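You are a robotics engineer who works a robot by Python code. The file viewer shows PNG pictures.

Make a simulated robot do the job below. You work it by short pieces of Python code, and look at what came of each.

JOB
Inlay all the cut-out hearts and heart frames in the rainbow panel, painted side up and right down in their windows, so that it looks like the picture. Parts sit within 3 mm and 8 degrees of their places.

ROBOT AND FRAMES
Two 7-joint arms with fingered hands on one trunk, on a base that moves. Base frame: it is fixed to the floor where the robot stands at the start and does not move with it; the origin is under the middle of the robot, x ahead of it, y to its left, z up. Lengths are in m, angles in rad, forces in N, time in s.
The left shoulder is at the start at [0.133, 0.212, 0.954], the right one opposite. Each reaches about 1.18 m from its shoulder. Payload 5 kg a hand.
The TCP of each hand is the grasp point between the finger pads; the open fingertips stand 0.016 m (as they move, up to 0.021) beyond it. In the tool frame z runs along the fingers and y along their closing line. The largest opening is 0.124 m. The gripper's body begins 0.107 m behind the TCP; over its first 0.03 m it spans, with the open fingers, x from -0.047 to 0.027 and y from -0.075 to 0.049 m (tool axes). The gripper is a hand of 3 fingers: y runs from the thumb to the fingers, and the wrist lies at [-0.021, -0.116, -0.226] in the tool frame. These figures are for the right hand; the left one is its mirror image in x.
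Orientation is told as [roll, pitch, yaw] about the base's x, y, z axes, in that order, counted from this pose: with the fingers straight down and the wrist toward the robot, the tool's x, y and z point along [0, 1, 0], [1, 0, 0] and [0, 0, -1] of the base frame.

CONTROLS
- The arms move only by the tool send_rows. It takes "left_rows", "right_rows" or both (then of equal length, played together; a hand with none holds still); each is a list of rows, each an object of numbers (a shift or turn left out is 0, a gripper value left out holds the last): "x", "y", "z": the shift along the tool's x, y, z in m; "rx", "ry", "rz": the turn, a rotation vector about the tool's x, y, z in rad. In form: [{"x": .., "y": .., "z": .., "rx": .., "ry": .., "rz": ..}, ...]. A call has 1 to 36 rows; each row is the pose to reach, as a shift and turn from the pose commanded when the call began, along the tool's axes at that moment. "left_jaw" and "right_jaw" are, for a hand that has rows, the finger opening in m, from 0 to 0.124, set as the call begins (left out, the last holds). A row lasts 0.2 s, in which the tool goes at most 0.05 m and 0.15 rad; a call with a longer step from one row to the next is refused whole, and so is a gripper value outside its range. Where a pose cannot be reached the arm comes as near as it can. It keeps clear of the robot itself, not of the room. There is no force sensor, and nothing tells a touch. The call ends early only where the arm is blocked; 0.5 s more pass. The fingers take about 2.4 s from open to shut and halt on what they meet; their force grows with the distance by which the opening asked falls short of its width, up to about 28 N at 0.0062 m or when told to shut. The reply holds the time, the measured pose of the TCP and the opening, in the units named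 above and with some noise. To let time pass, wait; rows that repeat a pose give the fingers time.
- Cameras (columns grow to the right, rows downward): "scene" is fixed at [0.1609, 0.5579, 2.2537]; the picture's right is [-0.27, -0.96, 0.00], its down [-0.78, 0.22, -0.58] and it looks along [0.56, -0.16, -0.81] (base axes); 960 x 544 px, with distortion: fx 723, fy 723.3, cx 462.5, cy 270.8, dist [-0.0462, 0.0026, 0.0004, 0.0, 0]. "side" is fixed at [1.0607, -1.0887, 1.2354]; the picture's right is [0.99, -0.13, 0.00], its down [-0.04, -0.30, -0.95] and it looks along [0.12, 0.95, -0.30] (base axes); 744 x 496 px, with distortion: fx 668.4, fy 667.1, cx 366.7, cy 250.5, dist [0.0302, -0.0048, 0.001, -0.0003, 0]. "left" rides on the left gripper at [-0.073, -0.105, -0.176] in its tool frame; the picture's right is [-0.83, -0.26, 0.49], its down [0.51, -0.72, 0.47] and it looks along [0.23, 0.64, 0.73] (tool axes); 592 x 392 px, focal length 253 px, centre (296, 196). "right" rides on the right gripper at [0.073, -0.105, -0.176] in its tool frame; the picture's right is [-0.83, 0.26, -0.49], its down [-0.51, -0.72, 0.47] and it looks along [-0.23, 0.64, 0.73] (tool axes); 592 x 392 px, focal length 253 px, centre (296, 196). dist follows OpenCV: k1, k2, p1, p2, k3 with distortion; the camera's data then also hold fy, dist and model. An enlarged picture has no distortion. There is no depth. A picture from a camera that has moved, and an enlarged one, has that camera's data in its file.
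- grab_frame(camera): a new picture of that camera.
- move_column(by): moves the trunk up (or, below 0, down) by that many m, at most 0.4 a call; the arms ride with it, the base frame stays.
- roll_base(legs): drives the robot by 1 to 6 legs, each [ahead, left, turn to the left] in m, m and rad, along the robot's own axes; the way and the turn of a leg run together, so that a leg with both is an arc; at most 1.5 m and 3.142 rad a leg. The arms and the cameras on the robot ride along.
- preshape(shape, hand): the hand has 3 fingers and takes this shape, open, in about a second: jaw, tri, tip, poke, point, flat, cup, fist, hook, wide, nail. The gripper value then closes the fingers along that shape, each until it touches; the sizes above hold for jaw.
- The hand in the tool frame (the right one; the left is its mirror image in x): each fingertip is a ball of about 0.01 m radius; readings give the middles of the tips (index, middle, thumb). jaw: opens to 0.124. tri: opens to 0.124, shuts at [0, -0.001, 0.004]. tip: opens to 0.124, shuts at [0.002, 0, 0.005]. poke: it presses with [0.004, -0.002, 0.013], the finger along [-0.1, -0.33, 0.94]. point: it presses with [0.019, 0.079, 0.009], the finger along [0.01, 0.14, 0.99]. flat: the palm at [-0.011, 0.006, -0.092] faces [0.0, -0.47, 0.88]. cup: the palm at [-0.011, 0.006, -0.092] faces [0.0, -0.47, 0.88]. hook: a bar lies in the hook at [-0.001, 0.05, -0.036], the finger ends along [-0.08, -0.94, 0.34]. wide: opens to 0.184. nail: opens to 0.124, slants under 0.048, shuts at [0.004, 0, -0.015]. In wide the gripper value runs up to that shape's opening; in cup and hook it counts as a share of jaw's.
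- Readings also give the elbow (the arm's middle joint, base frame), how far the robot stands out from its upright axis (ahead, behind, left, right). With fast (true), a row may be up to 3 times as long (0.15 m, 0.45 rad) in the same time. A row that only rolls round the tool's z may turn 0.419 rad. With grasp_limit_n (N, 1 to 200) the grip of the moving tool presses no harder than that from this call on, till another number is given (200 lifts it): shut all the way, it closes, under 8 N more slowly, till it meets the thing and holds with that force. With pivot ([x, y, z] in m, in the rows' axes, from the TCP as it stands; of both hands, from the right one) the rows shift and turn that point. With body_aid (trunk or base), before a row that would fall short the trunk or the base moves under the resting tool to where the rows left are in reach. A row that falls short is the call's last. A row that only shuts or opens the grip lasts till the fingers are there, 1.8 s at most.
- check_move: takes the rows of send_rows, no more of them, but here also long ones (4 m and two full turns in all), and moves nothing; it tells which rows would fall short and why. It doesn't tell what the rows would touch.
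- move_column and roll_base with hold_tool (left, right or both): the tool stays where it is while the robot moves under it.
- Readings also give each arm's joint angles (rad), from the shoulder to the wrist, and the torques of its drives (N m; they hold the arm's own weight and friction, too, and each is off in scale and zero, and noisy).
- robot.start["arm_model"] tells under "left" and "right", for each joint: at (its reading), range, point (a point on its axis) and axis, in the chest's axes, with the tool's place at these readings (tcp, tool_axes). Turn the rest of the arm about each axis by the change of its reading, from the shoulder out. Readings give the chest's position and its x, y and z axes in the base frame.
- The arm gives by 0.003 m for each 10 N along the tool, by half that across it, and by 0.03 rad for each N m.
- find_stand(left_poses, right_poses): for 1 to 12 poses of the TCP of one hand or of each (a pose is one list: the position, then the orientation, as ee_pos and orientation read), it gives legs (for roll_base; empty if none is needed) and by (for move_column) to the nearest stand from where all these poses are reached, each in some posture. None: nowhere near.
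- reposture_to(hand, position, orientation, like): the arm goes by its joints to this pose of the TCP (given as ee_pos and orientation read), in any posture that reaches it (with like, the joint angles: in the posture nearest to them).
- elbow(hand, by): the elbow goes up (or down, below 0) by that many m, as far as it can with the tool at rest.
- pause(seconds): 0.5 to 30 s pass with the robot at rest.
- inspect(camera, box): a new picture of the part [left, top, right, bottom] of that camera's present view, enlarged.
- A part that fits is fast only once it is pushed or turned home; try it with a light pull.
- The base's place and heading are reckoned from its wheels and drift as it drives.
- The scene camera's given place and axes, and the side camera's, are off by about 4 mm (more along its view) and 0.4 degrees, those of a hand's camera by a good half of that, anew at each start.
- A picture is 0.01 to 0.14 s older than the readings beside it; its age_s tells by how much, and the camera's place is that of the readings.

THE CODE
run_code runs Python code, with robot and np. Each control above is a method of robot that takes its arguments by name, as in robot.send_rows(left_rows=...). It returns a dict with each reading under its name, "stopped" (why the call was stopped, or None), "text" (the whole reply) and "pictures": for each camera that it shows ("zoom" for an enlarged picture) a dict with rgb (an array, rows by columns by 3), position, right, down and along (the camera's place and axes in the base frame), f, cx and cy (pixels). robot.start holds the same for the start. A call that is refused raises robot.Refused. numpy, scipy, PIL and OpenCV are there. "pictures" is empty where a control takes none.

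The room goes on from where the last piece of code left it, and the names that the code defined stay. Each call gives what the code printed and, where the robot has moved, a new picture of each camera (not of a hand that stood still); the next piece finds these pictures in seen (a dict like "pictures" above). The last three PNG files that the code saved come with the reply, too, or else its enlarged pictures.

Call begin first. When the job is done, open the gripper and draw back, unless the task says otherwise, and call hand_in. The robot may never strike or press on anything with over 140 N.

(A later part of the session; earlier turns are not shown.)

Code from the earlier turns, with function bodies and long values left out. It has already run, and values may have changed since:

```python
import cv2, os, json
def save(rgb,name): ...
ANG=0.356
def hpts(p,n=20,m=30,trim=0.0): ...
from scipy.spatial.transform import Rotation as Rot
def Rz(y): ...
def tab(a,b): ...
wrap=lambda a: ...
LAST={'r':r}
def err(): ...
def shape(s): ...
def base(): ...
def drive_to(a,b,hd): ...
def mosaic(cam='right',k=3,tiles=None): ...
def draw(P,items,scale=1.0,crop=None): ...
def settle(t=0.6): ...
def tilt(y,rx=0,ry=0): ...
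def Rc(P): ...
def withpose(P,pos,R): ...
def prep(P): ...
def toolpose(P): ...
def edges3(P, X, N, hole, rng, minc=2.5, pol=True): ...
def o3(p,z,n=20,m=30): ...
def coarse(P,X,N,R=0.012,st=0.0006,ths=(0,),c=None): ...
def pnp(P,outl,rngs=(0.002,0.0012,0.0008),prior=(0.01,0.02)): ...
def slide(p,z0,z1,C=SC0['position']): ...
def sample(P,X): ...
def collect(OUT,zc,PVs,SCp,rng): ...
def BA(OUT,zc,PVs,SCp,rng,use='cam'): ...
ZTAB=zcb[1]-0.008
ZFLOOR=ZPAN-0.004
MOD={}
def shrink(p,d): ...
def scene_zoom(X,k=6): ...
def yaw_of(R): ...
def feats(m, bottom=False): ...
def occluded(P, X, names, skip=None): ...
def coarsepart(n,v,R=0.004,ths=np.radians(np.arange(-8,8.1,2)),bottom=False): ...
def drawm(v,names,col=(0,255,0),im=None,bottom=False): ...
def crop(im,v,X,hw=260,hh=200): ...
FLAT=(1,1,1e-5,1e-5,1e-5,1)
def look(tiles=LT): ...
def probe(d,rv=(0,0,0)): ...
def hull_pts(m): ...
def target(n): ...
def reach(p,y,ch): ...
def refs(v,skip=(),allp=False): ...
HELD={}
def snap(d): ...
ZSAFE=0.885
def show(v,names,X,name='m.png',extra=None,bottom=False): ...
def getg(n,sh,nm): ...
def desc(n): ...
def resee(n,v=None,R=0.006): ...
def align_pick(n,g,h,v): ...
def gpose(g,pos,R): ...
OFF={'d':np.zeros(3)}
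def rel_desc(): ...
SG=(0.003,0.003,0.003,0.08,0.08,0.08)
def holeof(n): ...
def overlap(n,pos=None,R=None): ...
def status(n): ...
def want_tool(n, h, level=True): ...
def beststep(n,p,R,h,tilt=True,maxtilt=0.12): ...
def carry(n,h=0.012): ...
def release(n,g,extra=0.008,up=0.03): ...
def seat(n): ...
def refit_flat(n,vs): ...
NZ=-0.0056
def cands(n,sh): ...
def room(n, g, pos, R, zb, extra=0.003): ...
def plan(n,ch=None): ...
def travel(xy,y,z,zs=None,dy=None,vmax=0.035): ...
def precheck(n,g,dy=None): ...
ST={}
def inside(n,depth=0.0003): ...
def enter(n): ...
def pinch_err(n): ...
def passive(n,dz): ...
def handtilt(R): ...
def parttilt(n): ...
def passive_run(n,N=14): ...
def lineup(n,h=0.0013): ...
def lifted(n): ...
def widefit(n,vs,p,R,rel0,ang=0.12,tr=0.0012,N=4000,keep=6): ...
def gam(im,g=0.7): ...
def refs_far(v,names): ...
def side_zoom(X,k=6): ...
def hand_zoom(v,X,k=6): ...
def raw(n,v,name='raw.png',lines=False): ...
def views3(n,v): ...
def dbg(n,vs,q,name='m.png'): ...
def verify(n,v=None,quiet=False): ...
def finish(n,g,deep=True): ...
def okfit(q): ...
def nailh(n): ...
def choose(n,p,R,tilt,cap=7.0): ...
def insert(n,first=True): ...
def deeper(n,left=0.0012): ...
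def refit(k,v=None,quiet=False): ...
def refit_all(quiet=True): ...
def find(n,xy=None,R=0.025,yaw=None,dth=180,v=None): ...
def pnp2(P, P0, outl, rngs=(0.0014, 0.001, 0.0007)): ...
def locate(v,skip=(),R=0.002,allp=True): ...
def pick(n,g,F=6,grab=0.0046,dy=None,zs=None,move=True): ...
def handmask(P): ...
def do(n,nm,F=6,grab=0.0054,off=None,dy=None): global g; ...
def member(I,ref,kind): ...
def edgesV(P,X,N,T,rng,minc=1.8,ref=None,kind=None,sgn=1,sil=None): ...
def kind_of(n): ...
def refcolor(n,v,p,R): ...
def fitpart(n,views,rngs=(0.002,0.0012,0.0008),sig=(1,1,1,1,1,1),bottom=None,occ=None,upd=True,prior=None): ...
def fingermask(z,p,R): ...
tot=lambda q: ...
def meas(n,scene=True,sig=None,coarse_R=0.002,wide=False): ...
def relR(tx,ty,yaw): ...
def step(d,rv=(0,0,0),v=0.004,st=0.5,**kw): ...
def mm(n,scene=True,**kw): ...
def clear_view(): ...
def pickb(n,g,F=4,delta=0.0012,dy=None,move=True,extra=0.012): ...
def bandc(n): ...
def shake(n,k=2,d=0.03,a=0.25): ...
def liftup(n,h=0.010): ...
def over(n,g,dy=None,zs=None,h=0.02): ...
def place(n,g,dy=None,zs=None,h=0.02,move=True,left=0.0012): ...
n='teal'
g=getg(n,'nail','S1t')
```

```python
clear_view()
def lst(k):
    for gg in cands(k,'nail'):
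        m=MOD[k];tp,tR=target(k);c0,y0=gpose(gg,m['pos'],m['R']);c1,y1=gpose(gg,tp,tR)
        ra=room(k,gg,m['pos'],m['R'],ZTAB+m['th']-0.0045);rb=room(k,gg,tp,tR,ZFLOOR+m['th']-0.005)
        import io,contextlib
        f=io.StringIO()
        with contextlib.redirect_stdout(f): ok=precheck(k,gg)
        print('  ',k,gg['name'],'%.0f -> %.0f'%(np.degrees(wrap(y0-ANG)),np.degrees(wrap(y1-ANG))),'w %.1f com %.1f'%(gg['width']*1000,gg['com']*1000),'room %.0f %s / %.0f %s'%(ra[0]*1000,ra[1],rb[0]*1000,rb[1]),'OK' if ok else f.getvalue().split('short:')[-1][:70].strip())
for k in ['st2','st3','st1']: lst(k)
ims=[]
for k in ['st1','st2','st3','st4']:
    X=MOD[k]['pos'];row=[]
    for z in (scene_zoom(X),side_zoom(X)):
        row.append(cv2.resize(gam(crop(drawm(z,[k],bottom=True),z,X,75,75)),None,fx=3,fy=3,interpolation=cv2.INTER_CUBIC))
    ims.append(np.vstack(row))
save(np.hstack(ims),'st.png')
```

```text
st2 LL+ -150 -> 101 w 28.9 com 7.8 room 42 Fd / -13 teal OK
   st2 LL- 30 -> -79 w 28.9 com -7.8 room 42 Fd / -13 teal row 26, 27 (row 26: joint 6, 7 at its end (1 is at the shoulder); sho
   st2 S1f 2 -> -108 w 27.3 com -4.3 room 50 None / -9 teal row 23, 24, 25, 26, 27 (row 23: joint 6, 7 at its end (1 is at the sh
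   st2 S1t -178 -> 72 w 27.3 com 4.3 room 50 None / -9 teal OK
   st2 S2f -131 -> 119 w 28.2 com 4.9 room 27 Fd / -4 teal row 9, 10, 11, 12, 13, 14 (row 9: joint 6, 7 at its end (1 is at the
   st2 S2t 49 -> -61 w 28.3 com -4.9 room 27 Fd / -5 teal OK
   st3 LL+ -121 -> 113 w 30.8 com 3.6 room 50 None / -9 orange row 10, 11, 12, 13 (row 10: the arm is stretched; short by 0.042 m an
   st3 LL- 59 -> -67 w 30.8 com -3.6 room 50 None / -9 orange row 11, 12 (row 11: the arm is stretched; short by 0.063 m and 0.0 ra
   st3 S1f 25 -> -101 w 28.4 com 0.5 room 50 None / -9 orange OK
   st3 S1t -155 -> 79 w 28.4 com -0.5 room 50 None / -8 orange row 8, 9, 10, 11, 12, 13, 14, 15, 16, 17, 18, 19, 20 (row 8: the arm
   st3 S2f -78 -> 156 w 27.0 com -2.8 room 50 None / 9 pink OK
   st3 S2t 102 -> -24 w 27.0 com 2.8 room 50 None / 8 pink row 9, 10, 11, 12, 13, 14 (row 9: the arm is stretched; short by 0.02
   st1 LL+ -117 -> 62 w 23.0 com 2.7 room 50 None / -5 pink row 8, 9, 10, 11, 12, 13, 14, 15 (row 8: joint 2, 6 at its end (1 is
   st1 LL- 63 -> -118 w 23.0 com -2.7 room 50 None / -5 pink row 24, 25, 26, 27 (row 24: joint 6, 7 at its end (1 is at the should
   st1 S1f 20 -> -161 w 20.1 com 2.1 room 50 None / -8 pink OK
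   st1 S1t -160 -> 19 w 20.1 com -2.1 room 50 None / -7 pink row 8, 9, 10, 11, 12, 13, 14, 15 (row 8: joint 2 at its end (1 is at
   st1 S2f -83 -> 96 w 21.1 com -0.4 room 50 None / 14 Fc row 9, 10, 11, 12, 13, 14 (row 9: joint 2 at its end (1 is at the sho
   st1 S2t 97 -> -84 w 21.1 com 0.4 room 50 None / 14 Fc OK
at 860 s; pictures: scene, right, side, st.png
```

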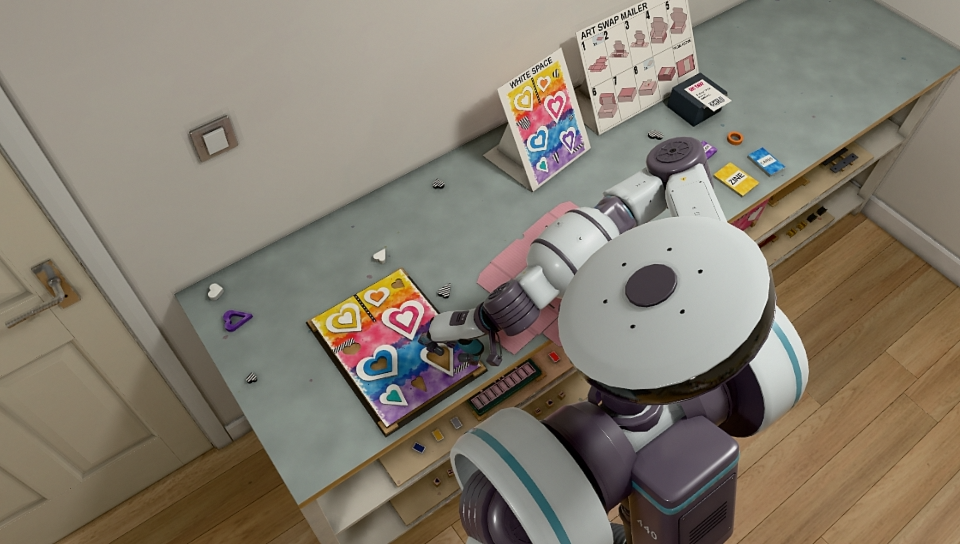

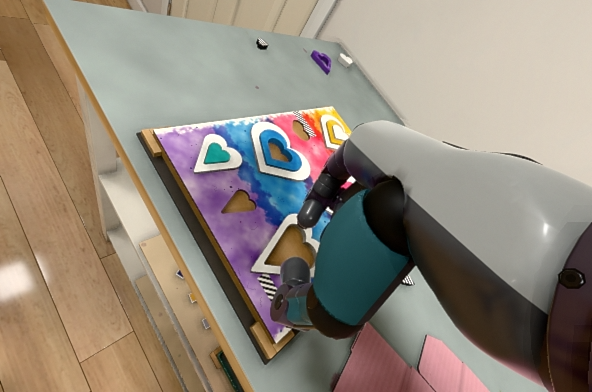

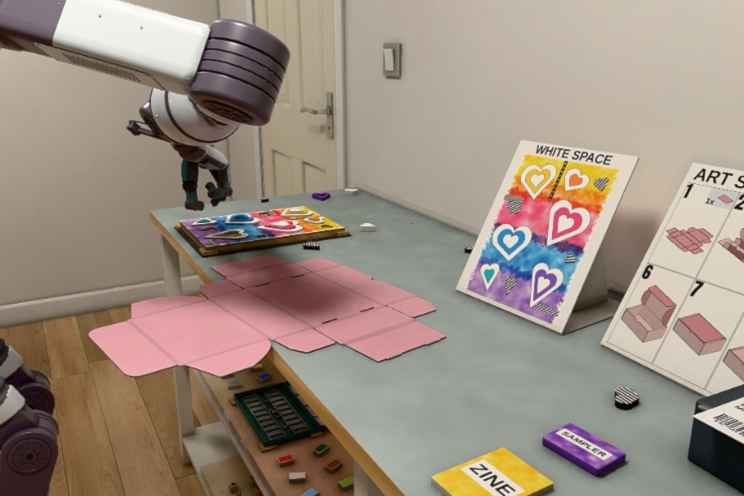

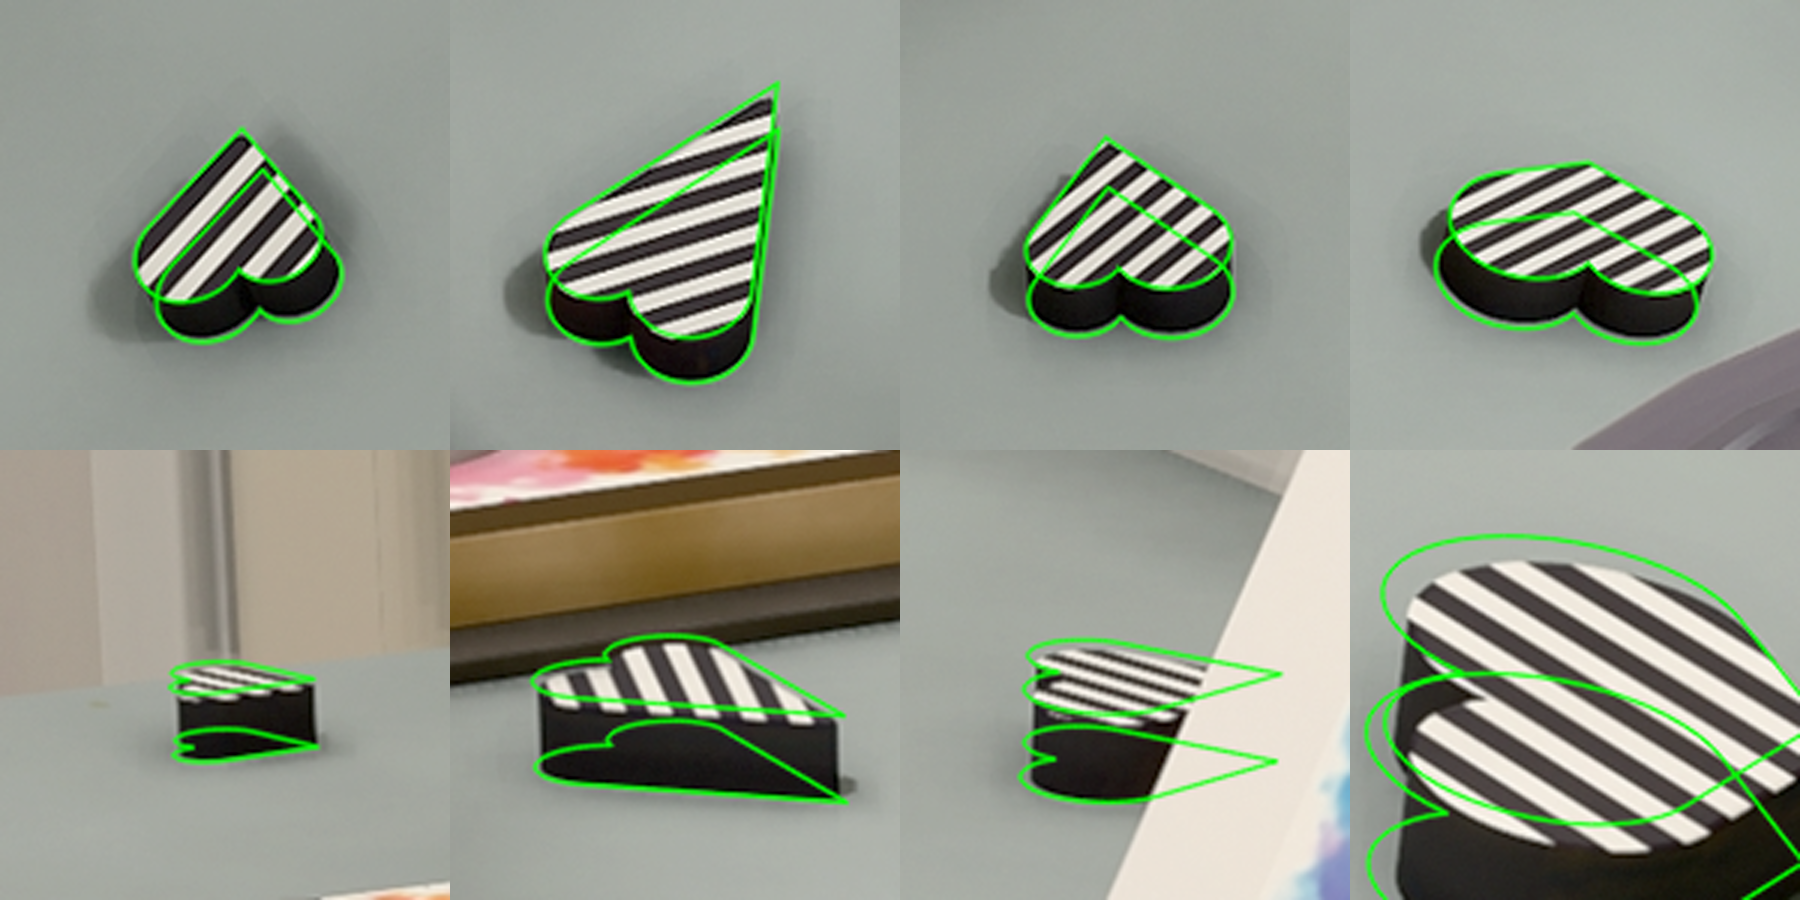

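```python
import copy
for k in ['st2','st1','st3']:
    m=MOD[k];m0=copy.deepcopy(m);X=m['pos'];vs=[scene_zoom(X),side_zoom(X)]
    for th in (0.009,0.0095,0.01,0.0105,0.011):
        m['th']=th;m['pos']=np.r_[m0['pos'][:2],ZTAB+th];m['R']=m0['R'].copy()
        q=fitpart(k,vs,(0.0014,0.001,0.0007),FLAT);r=q['dbg'][3]
        print(k,th,q['good'],'med %.3f'%np.median(abs(r)),(q['x']*1000).round(2)[[0,1,5]])
        if k=='st2' and th==0.01: dbg(k,vs,q,'a.png')
    m.update(m0)
print(FLAT,SG)
```

```text
st2 0.009 [(81, 122), (49, 129)] med 0.563 [0.58 0.03 0.73]
st2 0.0095 [(86, 122), (78, 130)] med 0.325 [ 0.44  0.03 -2.28]
st2 0.01 [(93, 122), (91, 130)] med 0.261 [  0.26  -0.15 -15.18]
st2 0.0105 [(88, 121), (46, 130)] med 0.552 [  0.04  -0.25 -22.78]
st2 0.011 [(73, 142), (43, 128)] med 0.779 [ -0.04  -0.22 -26.1 ]
st1 0.009 [(111, 136), (82, 140)] med 0.310 [ 0.92  0.36 16.03]
st1 0.0095 [(115, 137), (91, 140)] med 0.227 [0.75 0.26 8.19]
st1 0.01 [(111, 137), (97, 140)] med 0.306 [0.62 0.2  3.63]
st1 0.0105 [(104, 137), (72, 141)] med 0.503 [ 0.42  0.07 -0.68]
st1 0.011 [(75, 137), (66, 137)] med 0.582 [ 0.14 -0.04 -5.21]
st3 0.009 [(104, 139), (39, 96)] med 0.520 [ 1.27 -0.26  3.58]
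st3 0.0095 [(108, 139), (52, 97)] med 0.262 [ 1.   -0.16  8.03]
st3 0.01 [(116, 140), (37, 99)] med 0.375 [ 0.9  -0.12  9.22]
st3 0.0105 [(92, 140), (33, 102)] med 0.580 [ 0.7  -0.07  2.17]
st3 0.011 [(70, 139), (41, 92)] med 0.645 [ 0.53  0.14 39.26]
(1, 1, 1e-05, 1e-05, 1e-05, 1) (0.003, 0.003, 0.003, 0.08, 0.08, 0.08)
at 860 s; pictures: a.png
```

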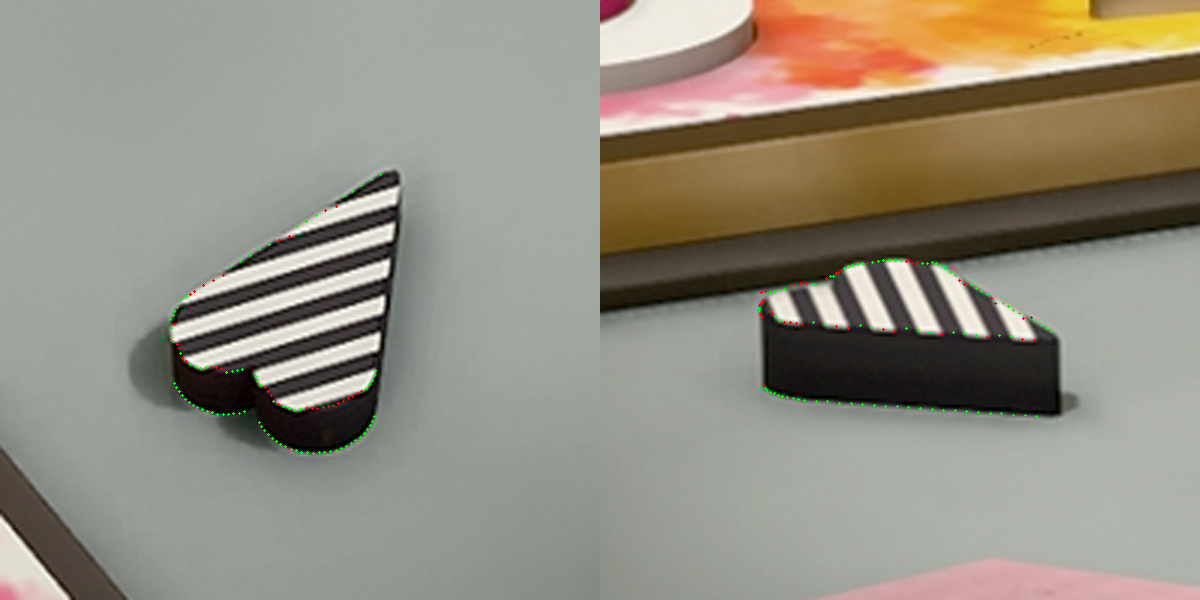

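```python
for k in ['st1','st2','st3','st4']:
    m=MOD[k];m['th']=0.0099;m['pos'][2]=ZTAB+m['th'];X=m['pos']
    q=fitpart(k,[scene_zoom(X)]+([side_zoom(X)] if k in('st1','st2') else []),(0.0014,0.001,0.0007),FLAT);print(k,q['good'],(q['x']*1000).round(2)[[0,1,5]])
def minleft(k,gg):
    tp,tR=target(k);rim=holeof(k)[0]['pos'][2]
    for h in np.arange(0.0012,0.012,0.0002):
        if room(k,gg,tp,tR,rim+h,extra=0.0015)[0]>0.0005: return h
for k in ['st1','st2','st3','st4','purple','wh3','wh1']:
    print(k,[(gg['name'],round(np.degrees(wrap(gpose(gg,*target(k))[1]-ANG))),round(minleft(k,gg)*1000,1)) for gg in cands(k,'nail')])
```

```text
st1 [(113, 138), (96, 140)] [0.64 0.23 5.13]
st2 [(94, 122), (103, 130)] [  0.3   -0.11 -13.85]
st3 [(112, 140)] [ 0.87 -0.08  6.96]
st4 [(114, 134)] [ 0.97 -0.82  1.13]
st1 [('LL+', 62, np.float64(2.8)), ('LL-', -118, np.float64(2.8)), ('S1f', -161, np.float64(2.8)), ('S1t', 19, np.float64(2.8)), ('S2f', 96, np.float64(1.2)), ('S2t', -84, np.float64(1.2))]
st2 [('LL+', 101, np.float64(2.8)), ('LL-', -79, np.float64(2.8)), ('S1f', -108, np.float64(2.8)), ('S1t', 72, np.float64(2.8)), ('S2f', 119, np.float64(2.8)), ('S2t', -61, np.float64(2.8))]
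st3 [('LL+', 113, np.float64(5.4)), ('LL-', -67, np.float64(5.4)), ('S1f', -101, np.float64(5.4)), ('S1t', 79, np.float64(5.4)), ('S2f', 156, np.float64(1.2)), ('S2t', -24, np.float64(1.2))]
st4 [('LL+', 77, np.float64(1.2)), ('LL-', -103, np.float64(1.2))]
purple [('B1f', -125, np.float64(1.2)), ('B1t', 55, np.float64(1.2)), ('B2f', 113, np.float64(1.2)), ('B2t', -67, np.float64(1.2)), ('BL1f', -44, np.float64(1.2)), ('BL1t', 136, np.float64(1.2)), ('BL2f', 32, np.float64(1.2)), ('BL2t', -148, np.float64(1.2))]
Traceback (most recent call last):
  File "code90", line 9, in <module>
    print(k,[(gg['name'],round(np.degrees(wrap(gpose(gg,*target(k))[1]-ANG))),round(minleft(k,gg)*1000,1)) for gg in cands(k,'nail')])
                                                                                    ~~~~~~~~~~~~~^~~~~
TypeError: unsupported operand type(s) for *: 'NoneType' and 'int'
at 860 s; pictures: 3645_zoom.png, 3646_zoom.png, 3647_zoom.png
```

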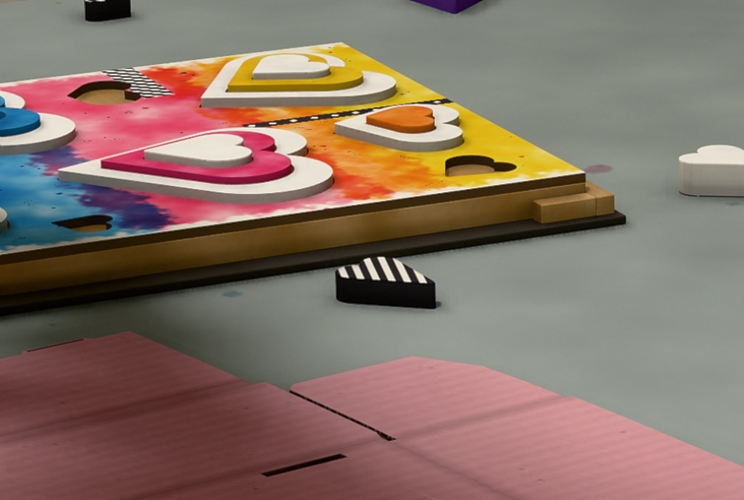

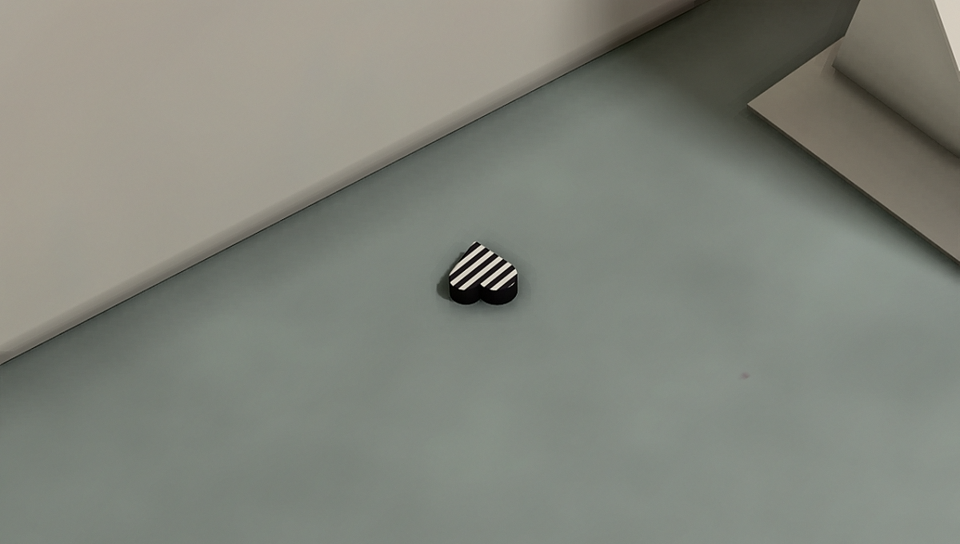

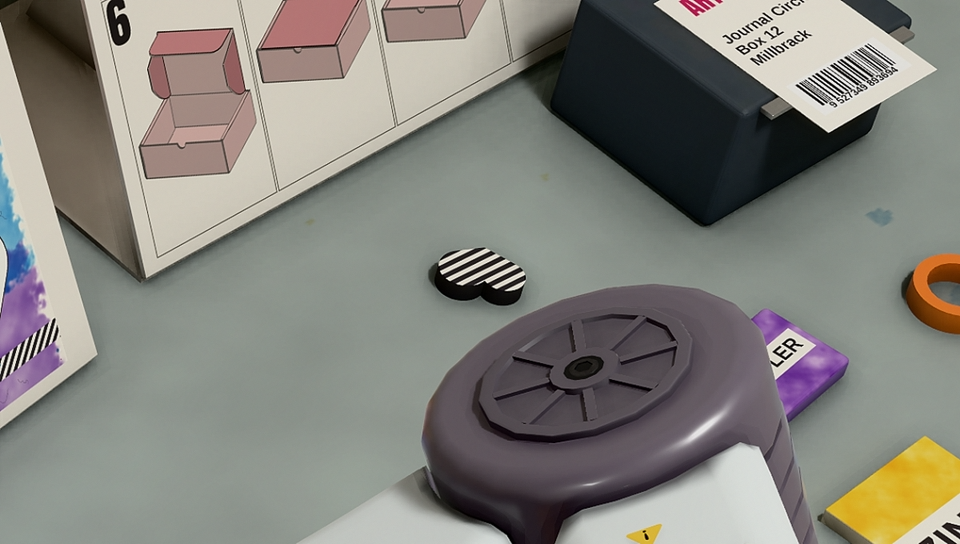

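```python
def shiftg(gg,s):
    # move the pinch s toward the centroid
    gg=dict(gg);d=np.array([np.cos(gg['ang']),np.sin(gg['ang'])]);xs=np.array([-d[1],d[0]]);gg['c']=gg['c']+xs*np.sign(gg['com'])*min(s,abs(gg['com']));return gg
n='st2';g=shiftg(getg(n,'nail','S1t'),0.001);OFF['d']=np.array([0,0.001,0.0004])
if precheck(n,g): pick(n,g,F=5,grab=0.0052)
```

```text
st2 S1t OK
seen (0.06, 46, 46, 48) ([(56, 70), (17, 22), (97, 130)], array([0.2, 0.2, 9.8])) [0.6 1.4 0.2]
over (0.09, 35, 35, 40) [-0.3  0.8  3.8] [-0.5  0.5  0.7]
grab depth 5.2
grip 0.0191 of 0.0273
pos [1117.48  337.78] top-tab 10.34 tilt [0.42 0.79] yaw 134.94 [(23, 47), (0, 0), (58, 83)] rel [ 7.07 -2.88 -9.81] tilt(tool) [-0.55 -0.77] yaw 157.00
pos [1118.53  337.27] top-tab 14.75 tilt [ 1.19 -0.02] yaw 135.36 [(27, 50), (0, 0), (66, 84)] rel [ 7.8  -3.58 -9.67] tilt(tool) [ 0.51 -1.14] yaw 156.63
pos [1118.88  336.8 ] top-tab 24.35 tilt [ 1.   -0.53] yaw 136.14 [(27, 58), (0, 0), (73, 87)] rel [ 8.37 -4.   -9.5 ] tilt(tool) [ 0.89 -0.79] yaw 155.79 0.0192
at 879 s; pictures: scene, right, side, pick.png
```

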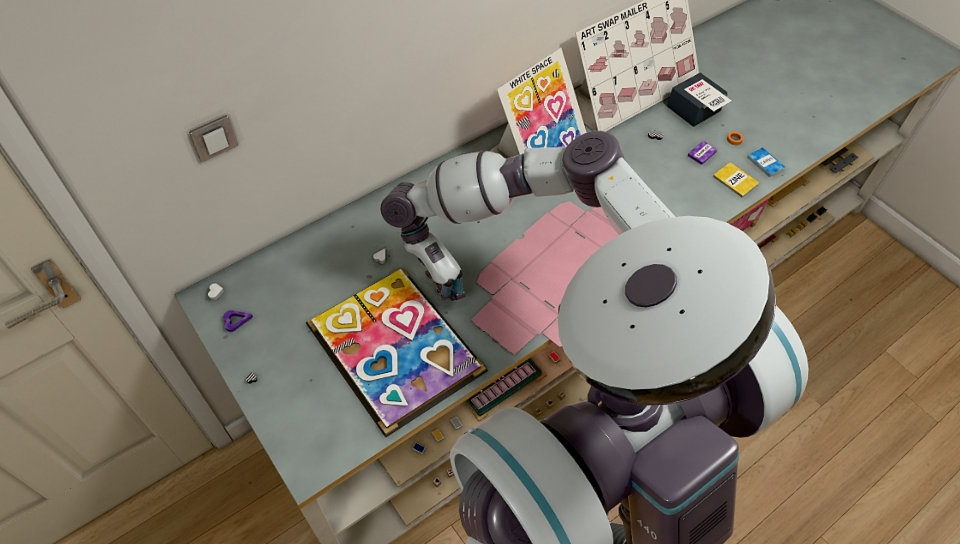

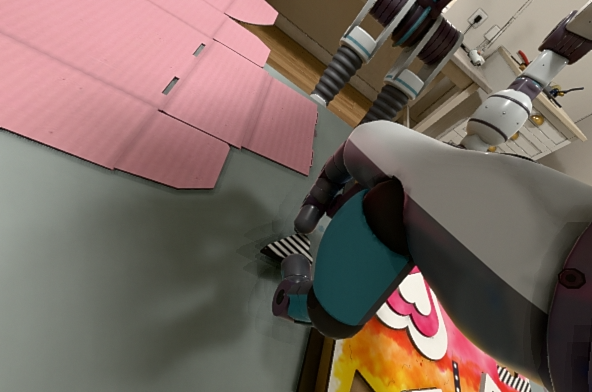

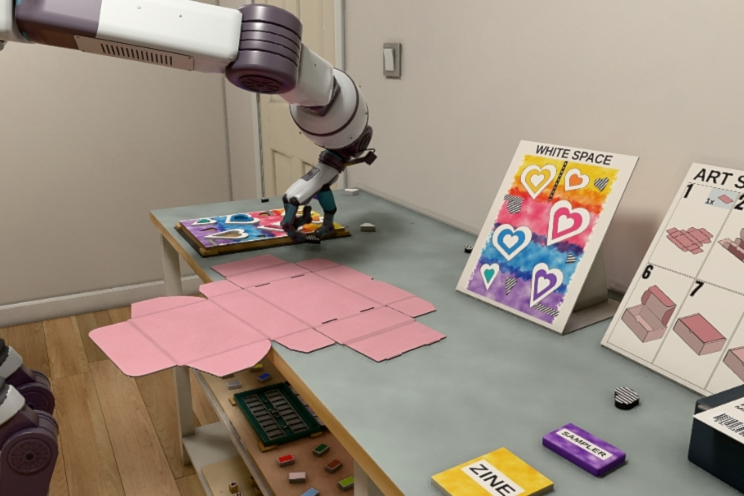

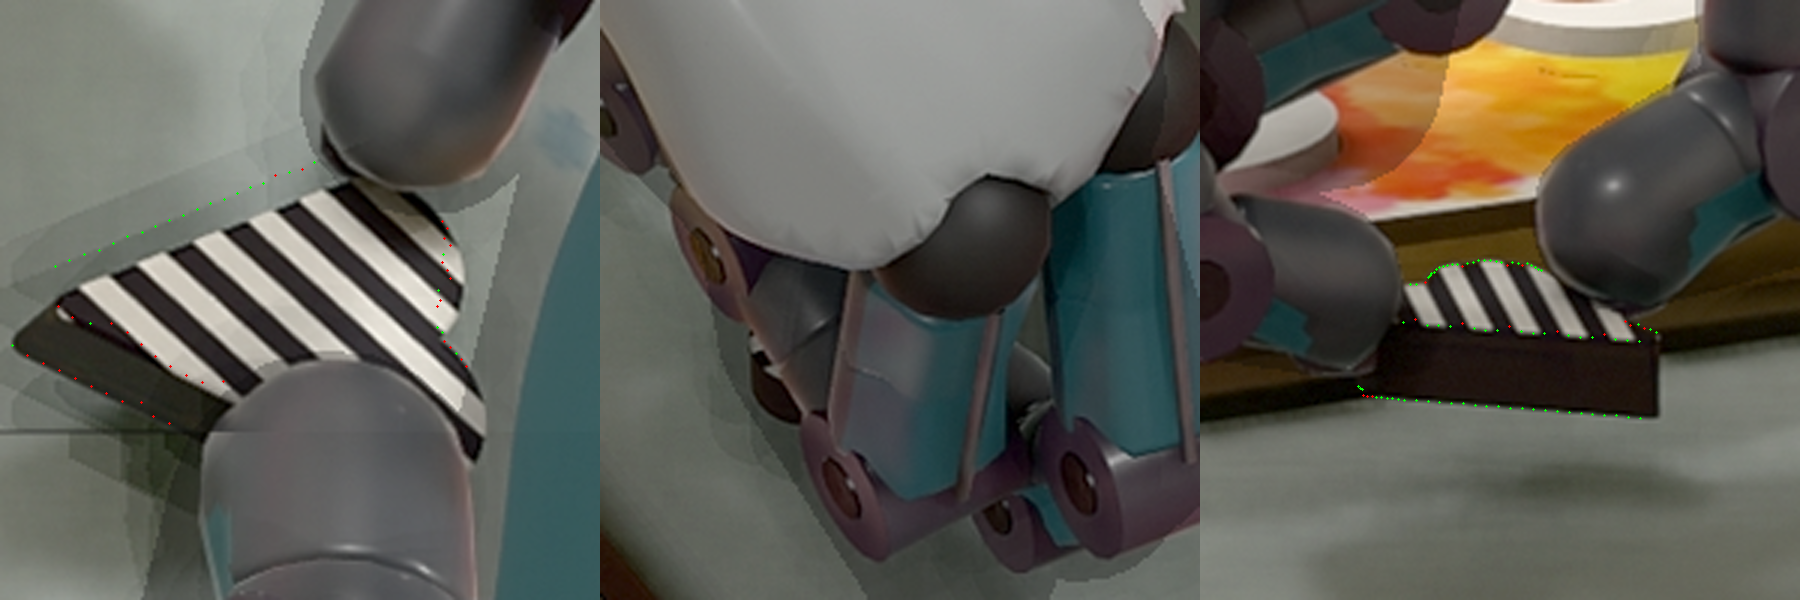

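```python
over(n,g);mm(n,wide=True);dbg(n,ST['vs'],ST['q'])
```

```text
grip 0.0192 -> 0.019
dxy(grid) [ 2.38 -1.94] dyaw -0.38 tilt [-1.9 -0.8] | overlap 2.65 | bottom over rim 19.60..20.95 | over floor 24.33 [(40, 54), (82, 88), (13, 20)] 235 | rel [ 6.  -5.  -8.9] [ 2.  -0.3] 
dxy(grid) [ 2.41 -1.92] dyaw -0.42 tilt [-1.7 -0.7] | overlap 2.67 | bottom over rim 19.60..20.84 | over floor 24.27 [(36, 53), (82, 90), (15, 22)] 233 | rel [ 5.9 -4.9 -8.8] [ 1.9 -0.2]
at 888 s; pictures: scene, right, side, m.png
```

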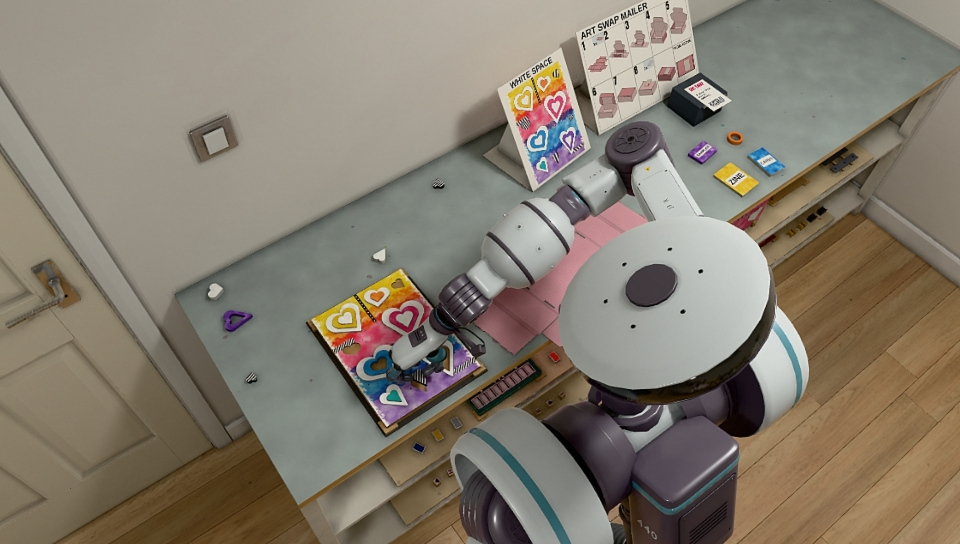

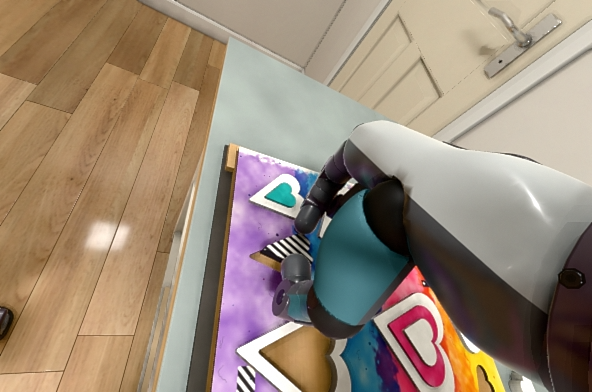

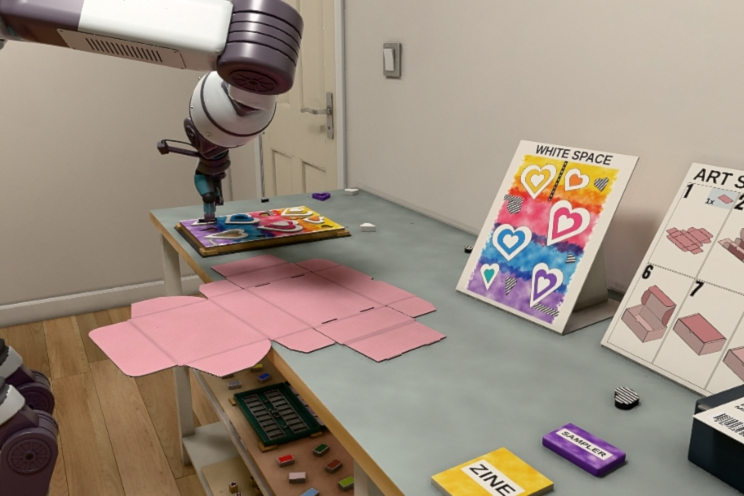

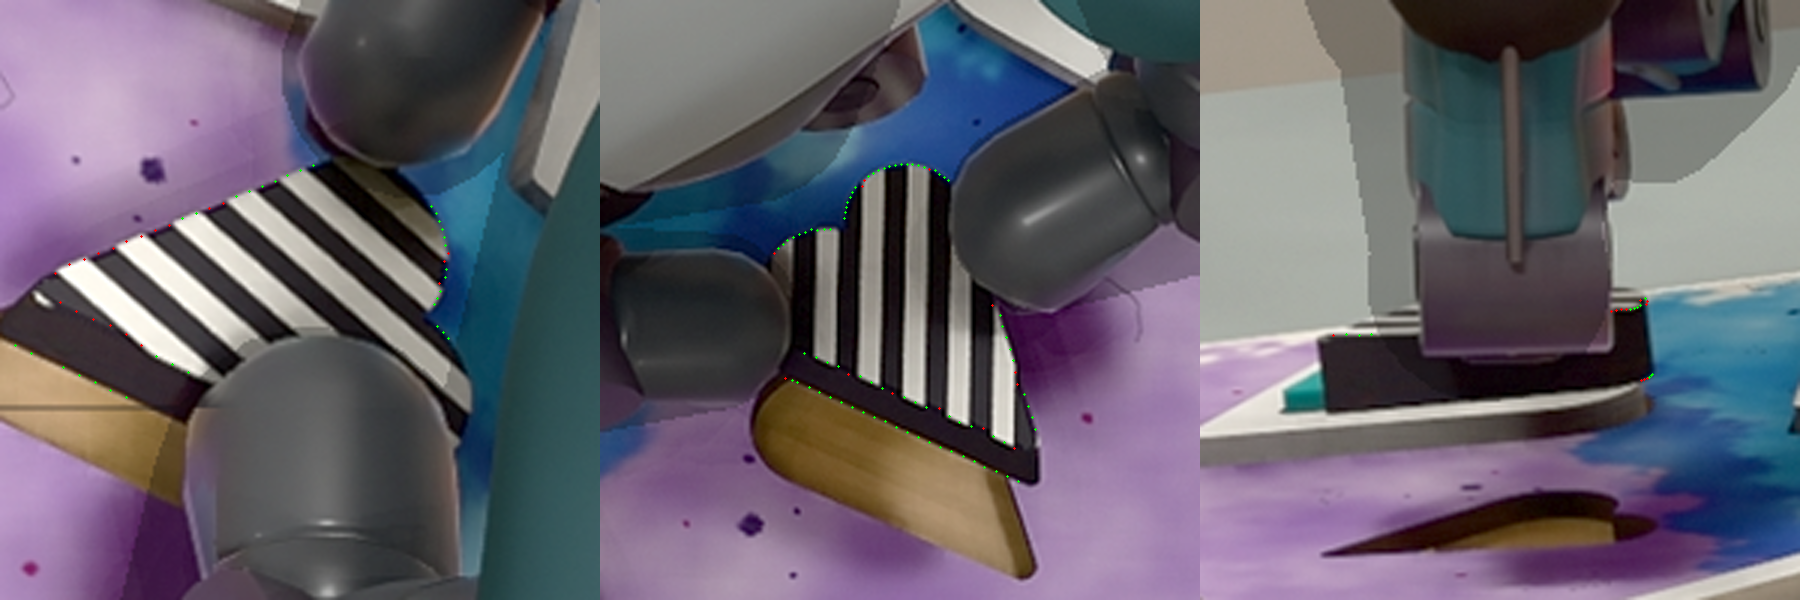

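```python
place(n,g,move=False,left=0.003)
```

```text
dxy(grid) [ 2.41 -1.92] dyaw -0.43 tilt [-1.7 -0.6] | overlap 2.68 | bottom over rim 19.61..20.83 | over floor 24.26 [(39, 54), (81, 90), (15, 22)] 232 | rel [ 5.9 -4.9 -8.8] [ 1.9 -0.2] 
dxy(grid) [0.84 0.54] dyaw -0.87 tilt [-0.9  0.1] | overlap 0.64 | bottom over rim 2.96..3.51 | over floor 7.22 [(33, 54), (81, 90), (26, 39)] 193 | rel [ 5.9 -4.9 -8.8] [2.1 0.1] 
dxy(grid) [-0.12  0.71] dyaw 0.36 tilt [-0.1 -0.5] | overlap 0.29 | bottom over rim 1.78..2.09 | over floor 5.94 [(32, 46), (68, 83), (14, 26)] 182 | rel [ 5.9 -4.9 -8.7] [ 2.5 -0.4] 
dxy(grid) [-0.53 -0.17] dyaw -0.25 tilt [ 0.7 -0.5] | overlap 0.03 | bottom over rim 1.90..2.36 | over floor 6.16 [(39, 54), (80, 88), (11, 24)] 188 | rel [ 5.9 -4.9 -8.8] [ 2.2 -0.6] 
dxy(grid) [-0.38 -0.37] dyaw 0.26 tilt [ 0.8 -0.2] | overlap -0.14 | bottom over rim 1.74..2.20 | over floor 6.00 [(39, 54), (82, 89), (13, 24)] 181 | rel [ 5.9 -4.9 -8.7] [ 2.  -0.2] 
dxy(grid) [-0.34 -0.31] dyaw 0.29 tilt [ 0.4 -0.3] | overlap -0.18 | bottom over rim 0.88..1.15 | over floor 5.04 [(33, 46), (58, 67), (17, 28)] 174 | rel [ 5.9 -5.  -8.7] [ 2.4 -0.2] 
dxy(grid) [-0.27 -0.22] dyaw 0.32 tilt [ 0.1 -0.3] | overlap -0.23 | bottom over rim -0.16..-0.00 | over floor 3.90 [(33, 46), (58, 67), (16, 32)] 173 | rel [ 5.9 -4.9 -8.6] [ 2.7 -0.1] 
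dxy(grid) [-0.23 -0.18] dyaw 0.39 tilt [ 0.  -0.3] | overlap -0.23 | bottom over rim -1.20..-1.01 | over floor 2.88 [(35, 46), (58, 67), (18, 31)] 178 | rel [ 5.9 -4.9 -8.6] [ 2.8 -0.1] 
dxy(grid) [-0.16 -0.16] dyaw 0.35 tilt [ 0.4 -0.3] | overlap -0.25 | bottom over rim -2.63..-2.37 | over floor 1.52 [(34, 46), (58, 66), (16, 32)] 173 | rel [ 5.8 -4.8 -8.5] [ 2.4 -0.2] 
st2 dxy(grid) [-0.08 -0.18] dyaw 0.70 tilt [0.3 0.3] | overlap -0.09 | bottom over rim -4.40..-4.15 | over floor -0.29 [(38, 51), (79, 96), (48, 92)] [0.04 0.03 0.04 3.24 3.08 2.59] (0.25, 232, 276, 282)
SEATED dxy(grid) [-0.14 -0.25] dyaw 0.88 tilt [0. 0.] | overlap 0.01 | bottom over rim -4.01..-4.01 | over floor -0.01
at 901 s; pictures: scene, right, side, m.png
```

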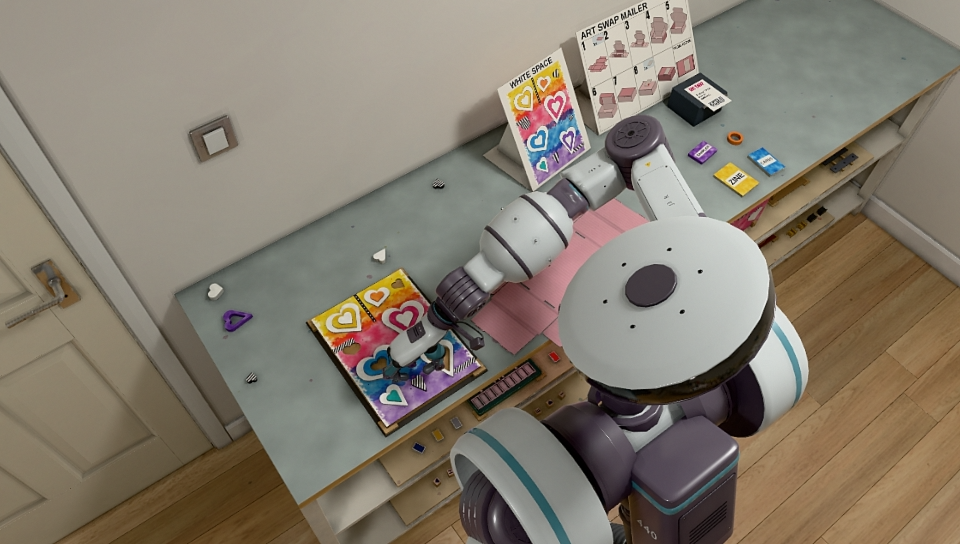

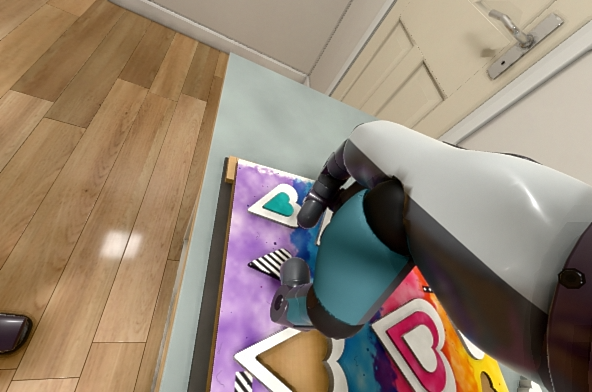

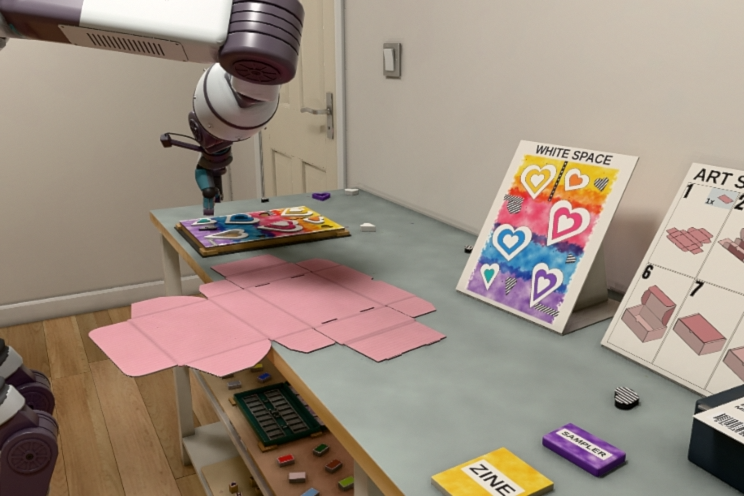

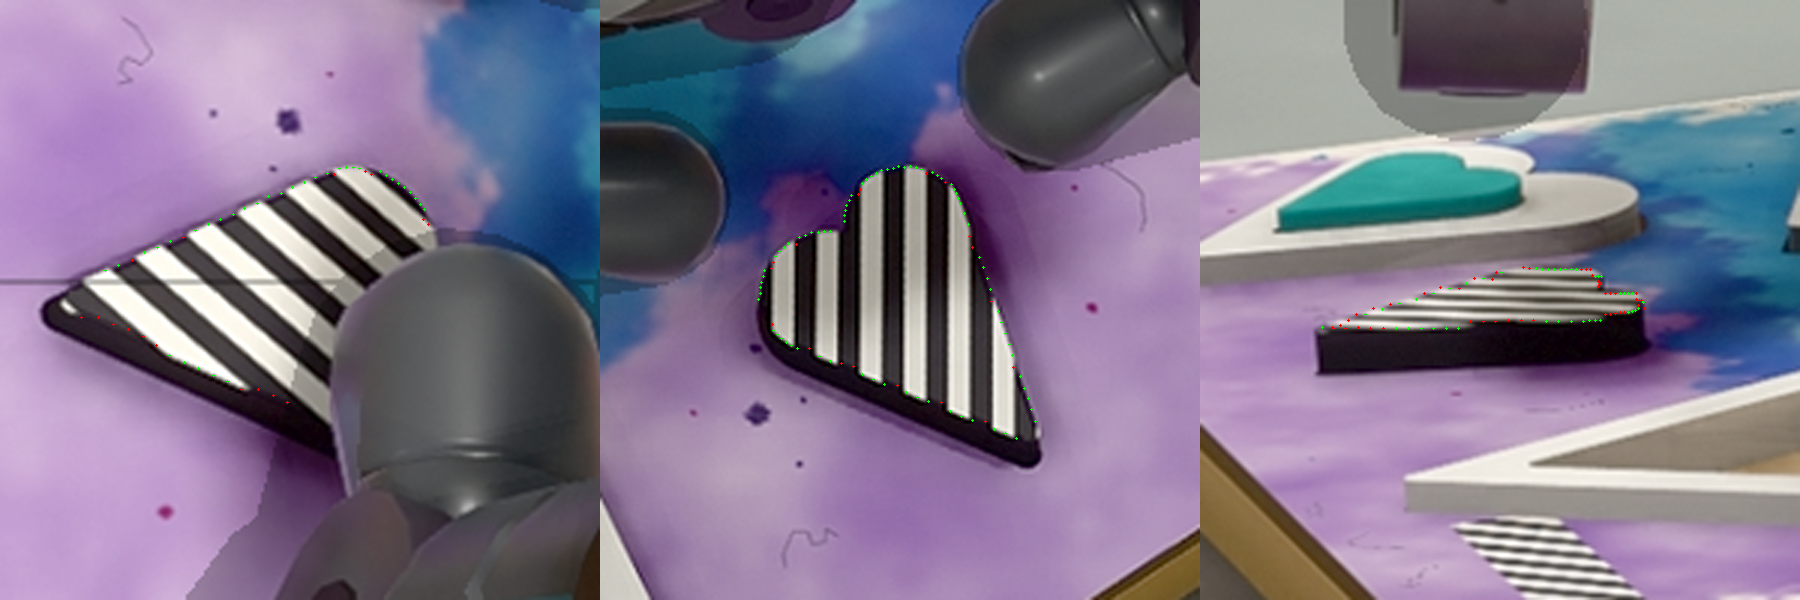

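```python
def lowest(n):
    m=MOD[n];P=hpts(m['outer'],8,14,0.2)[0];z=(np.c_[P,np.full(len(P),-m['th'])]@m['R'].T+m['pos'])[:,2];return z.min()-ZTAB,z.max()-ZTAB
def putdown(n,g,a,b,yawdeg,dy=None,move=True,off=None):
    m=MOD[n];w0=LAST['r']['right_grip_width']
    if move:
        R=Rz(ANG+np.radians(yawdeg));r=R@HELD['rel'][0];p=np.r_[tab(a,b),ZTAB+m['th']+0.015]-r
        if off is not None: OFF['d']=np.array(off)
        travel(p[:2],ANG+np.radians(yawdeg),p[2],zs=ZSAFE-0.02,dy=dy,vmax=0.025)
        w=LAST['r']['right_grip_width'];print('grip',w0,'->',w)
        if w<w0-0.004 or w<0.0003: raise RuntimeError('part may be lost')
    vs,q,p,R=meas(n);lo,hi=lowest(n);print(desc(n),q['good'],vs[0]['fit'],'bottom %.1f..%.1f'%(lo*1000,hi*1000),rel_desc())
    nail=p[2]-NZ-ZTAB
    d=min(max(lo+0.0003,hi-0.002),nail-0.002)
    step([0,0,-d],v=0.003);release(n,g,0.005,up=0.035)
    m['pos']=np.r_[m['pos'][:2],ZTAB+m['th']];m['R']=Rot.from_euler('z',yaw_of(m['R'])).as_matrix()
    v=locate(look(),skip=[n]);vs=views3(n,v);q=fitpart(n,vs,(0.002,0.0014,0.001,0.0007),FLAT,bottom=True);print('down',desc(n),q['good']);dbg(n,vs,q)
n='st3';g=getg(n,'nail','S1f');OFF['d']=np.array([-0.0008,0.0025,0.0004])
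pick(n,g,F=5,grab=0.0052)
```

```text
seen (0, 0, 0, 0) ([(26, 104), (105, 132), (42, 98)], array([ 0.2,  0.1, 10.7])) [-0.8  2.5  0.4]
over (0, 0, 0, 0) [-0.9  0.6  5.5] [-0.8  2.5  0.4]
grab depth 5.5
grip 0.0218 of 0.0284
pos [1456.64  267.28] top-tab 9.34 tilt [1.37 1.15] yaw 169.19 [(56, 73), (77, 91), (11, 15)] rel [  5.49   0.95 -11.3 ] tilt(tool) [-0.36  1.72] yaw -32.35
pos [1457.65  267.34] top-tab 13.43 tilt [-0.92  2.82] yaw 169.05 [(58, 77), (66, 89), (14, 24)] rel [ 5.31  1.48 -9.75] tilt(tool) [2.36 1.37] yaw -32.17
pos [1456.89  267.02] top-tab 23.97 tilt [-1.28  2.54] yaw 169.65 [(51, 75), (70, 93), (23, 30)] rel [  5.59   0.94 -10.43] tilt(tool) [2.43 0.99] yaw -32.72 0.0216
at 918 s; pictures: scene, right, side, pick.png
```

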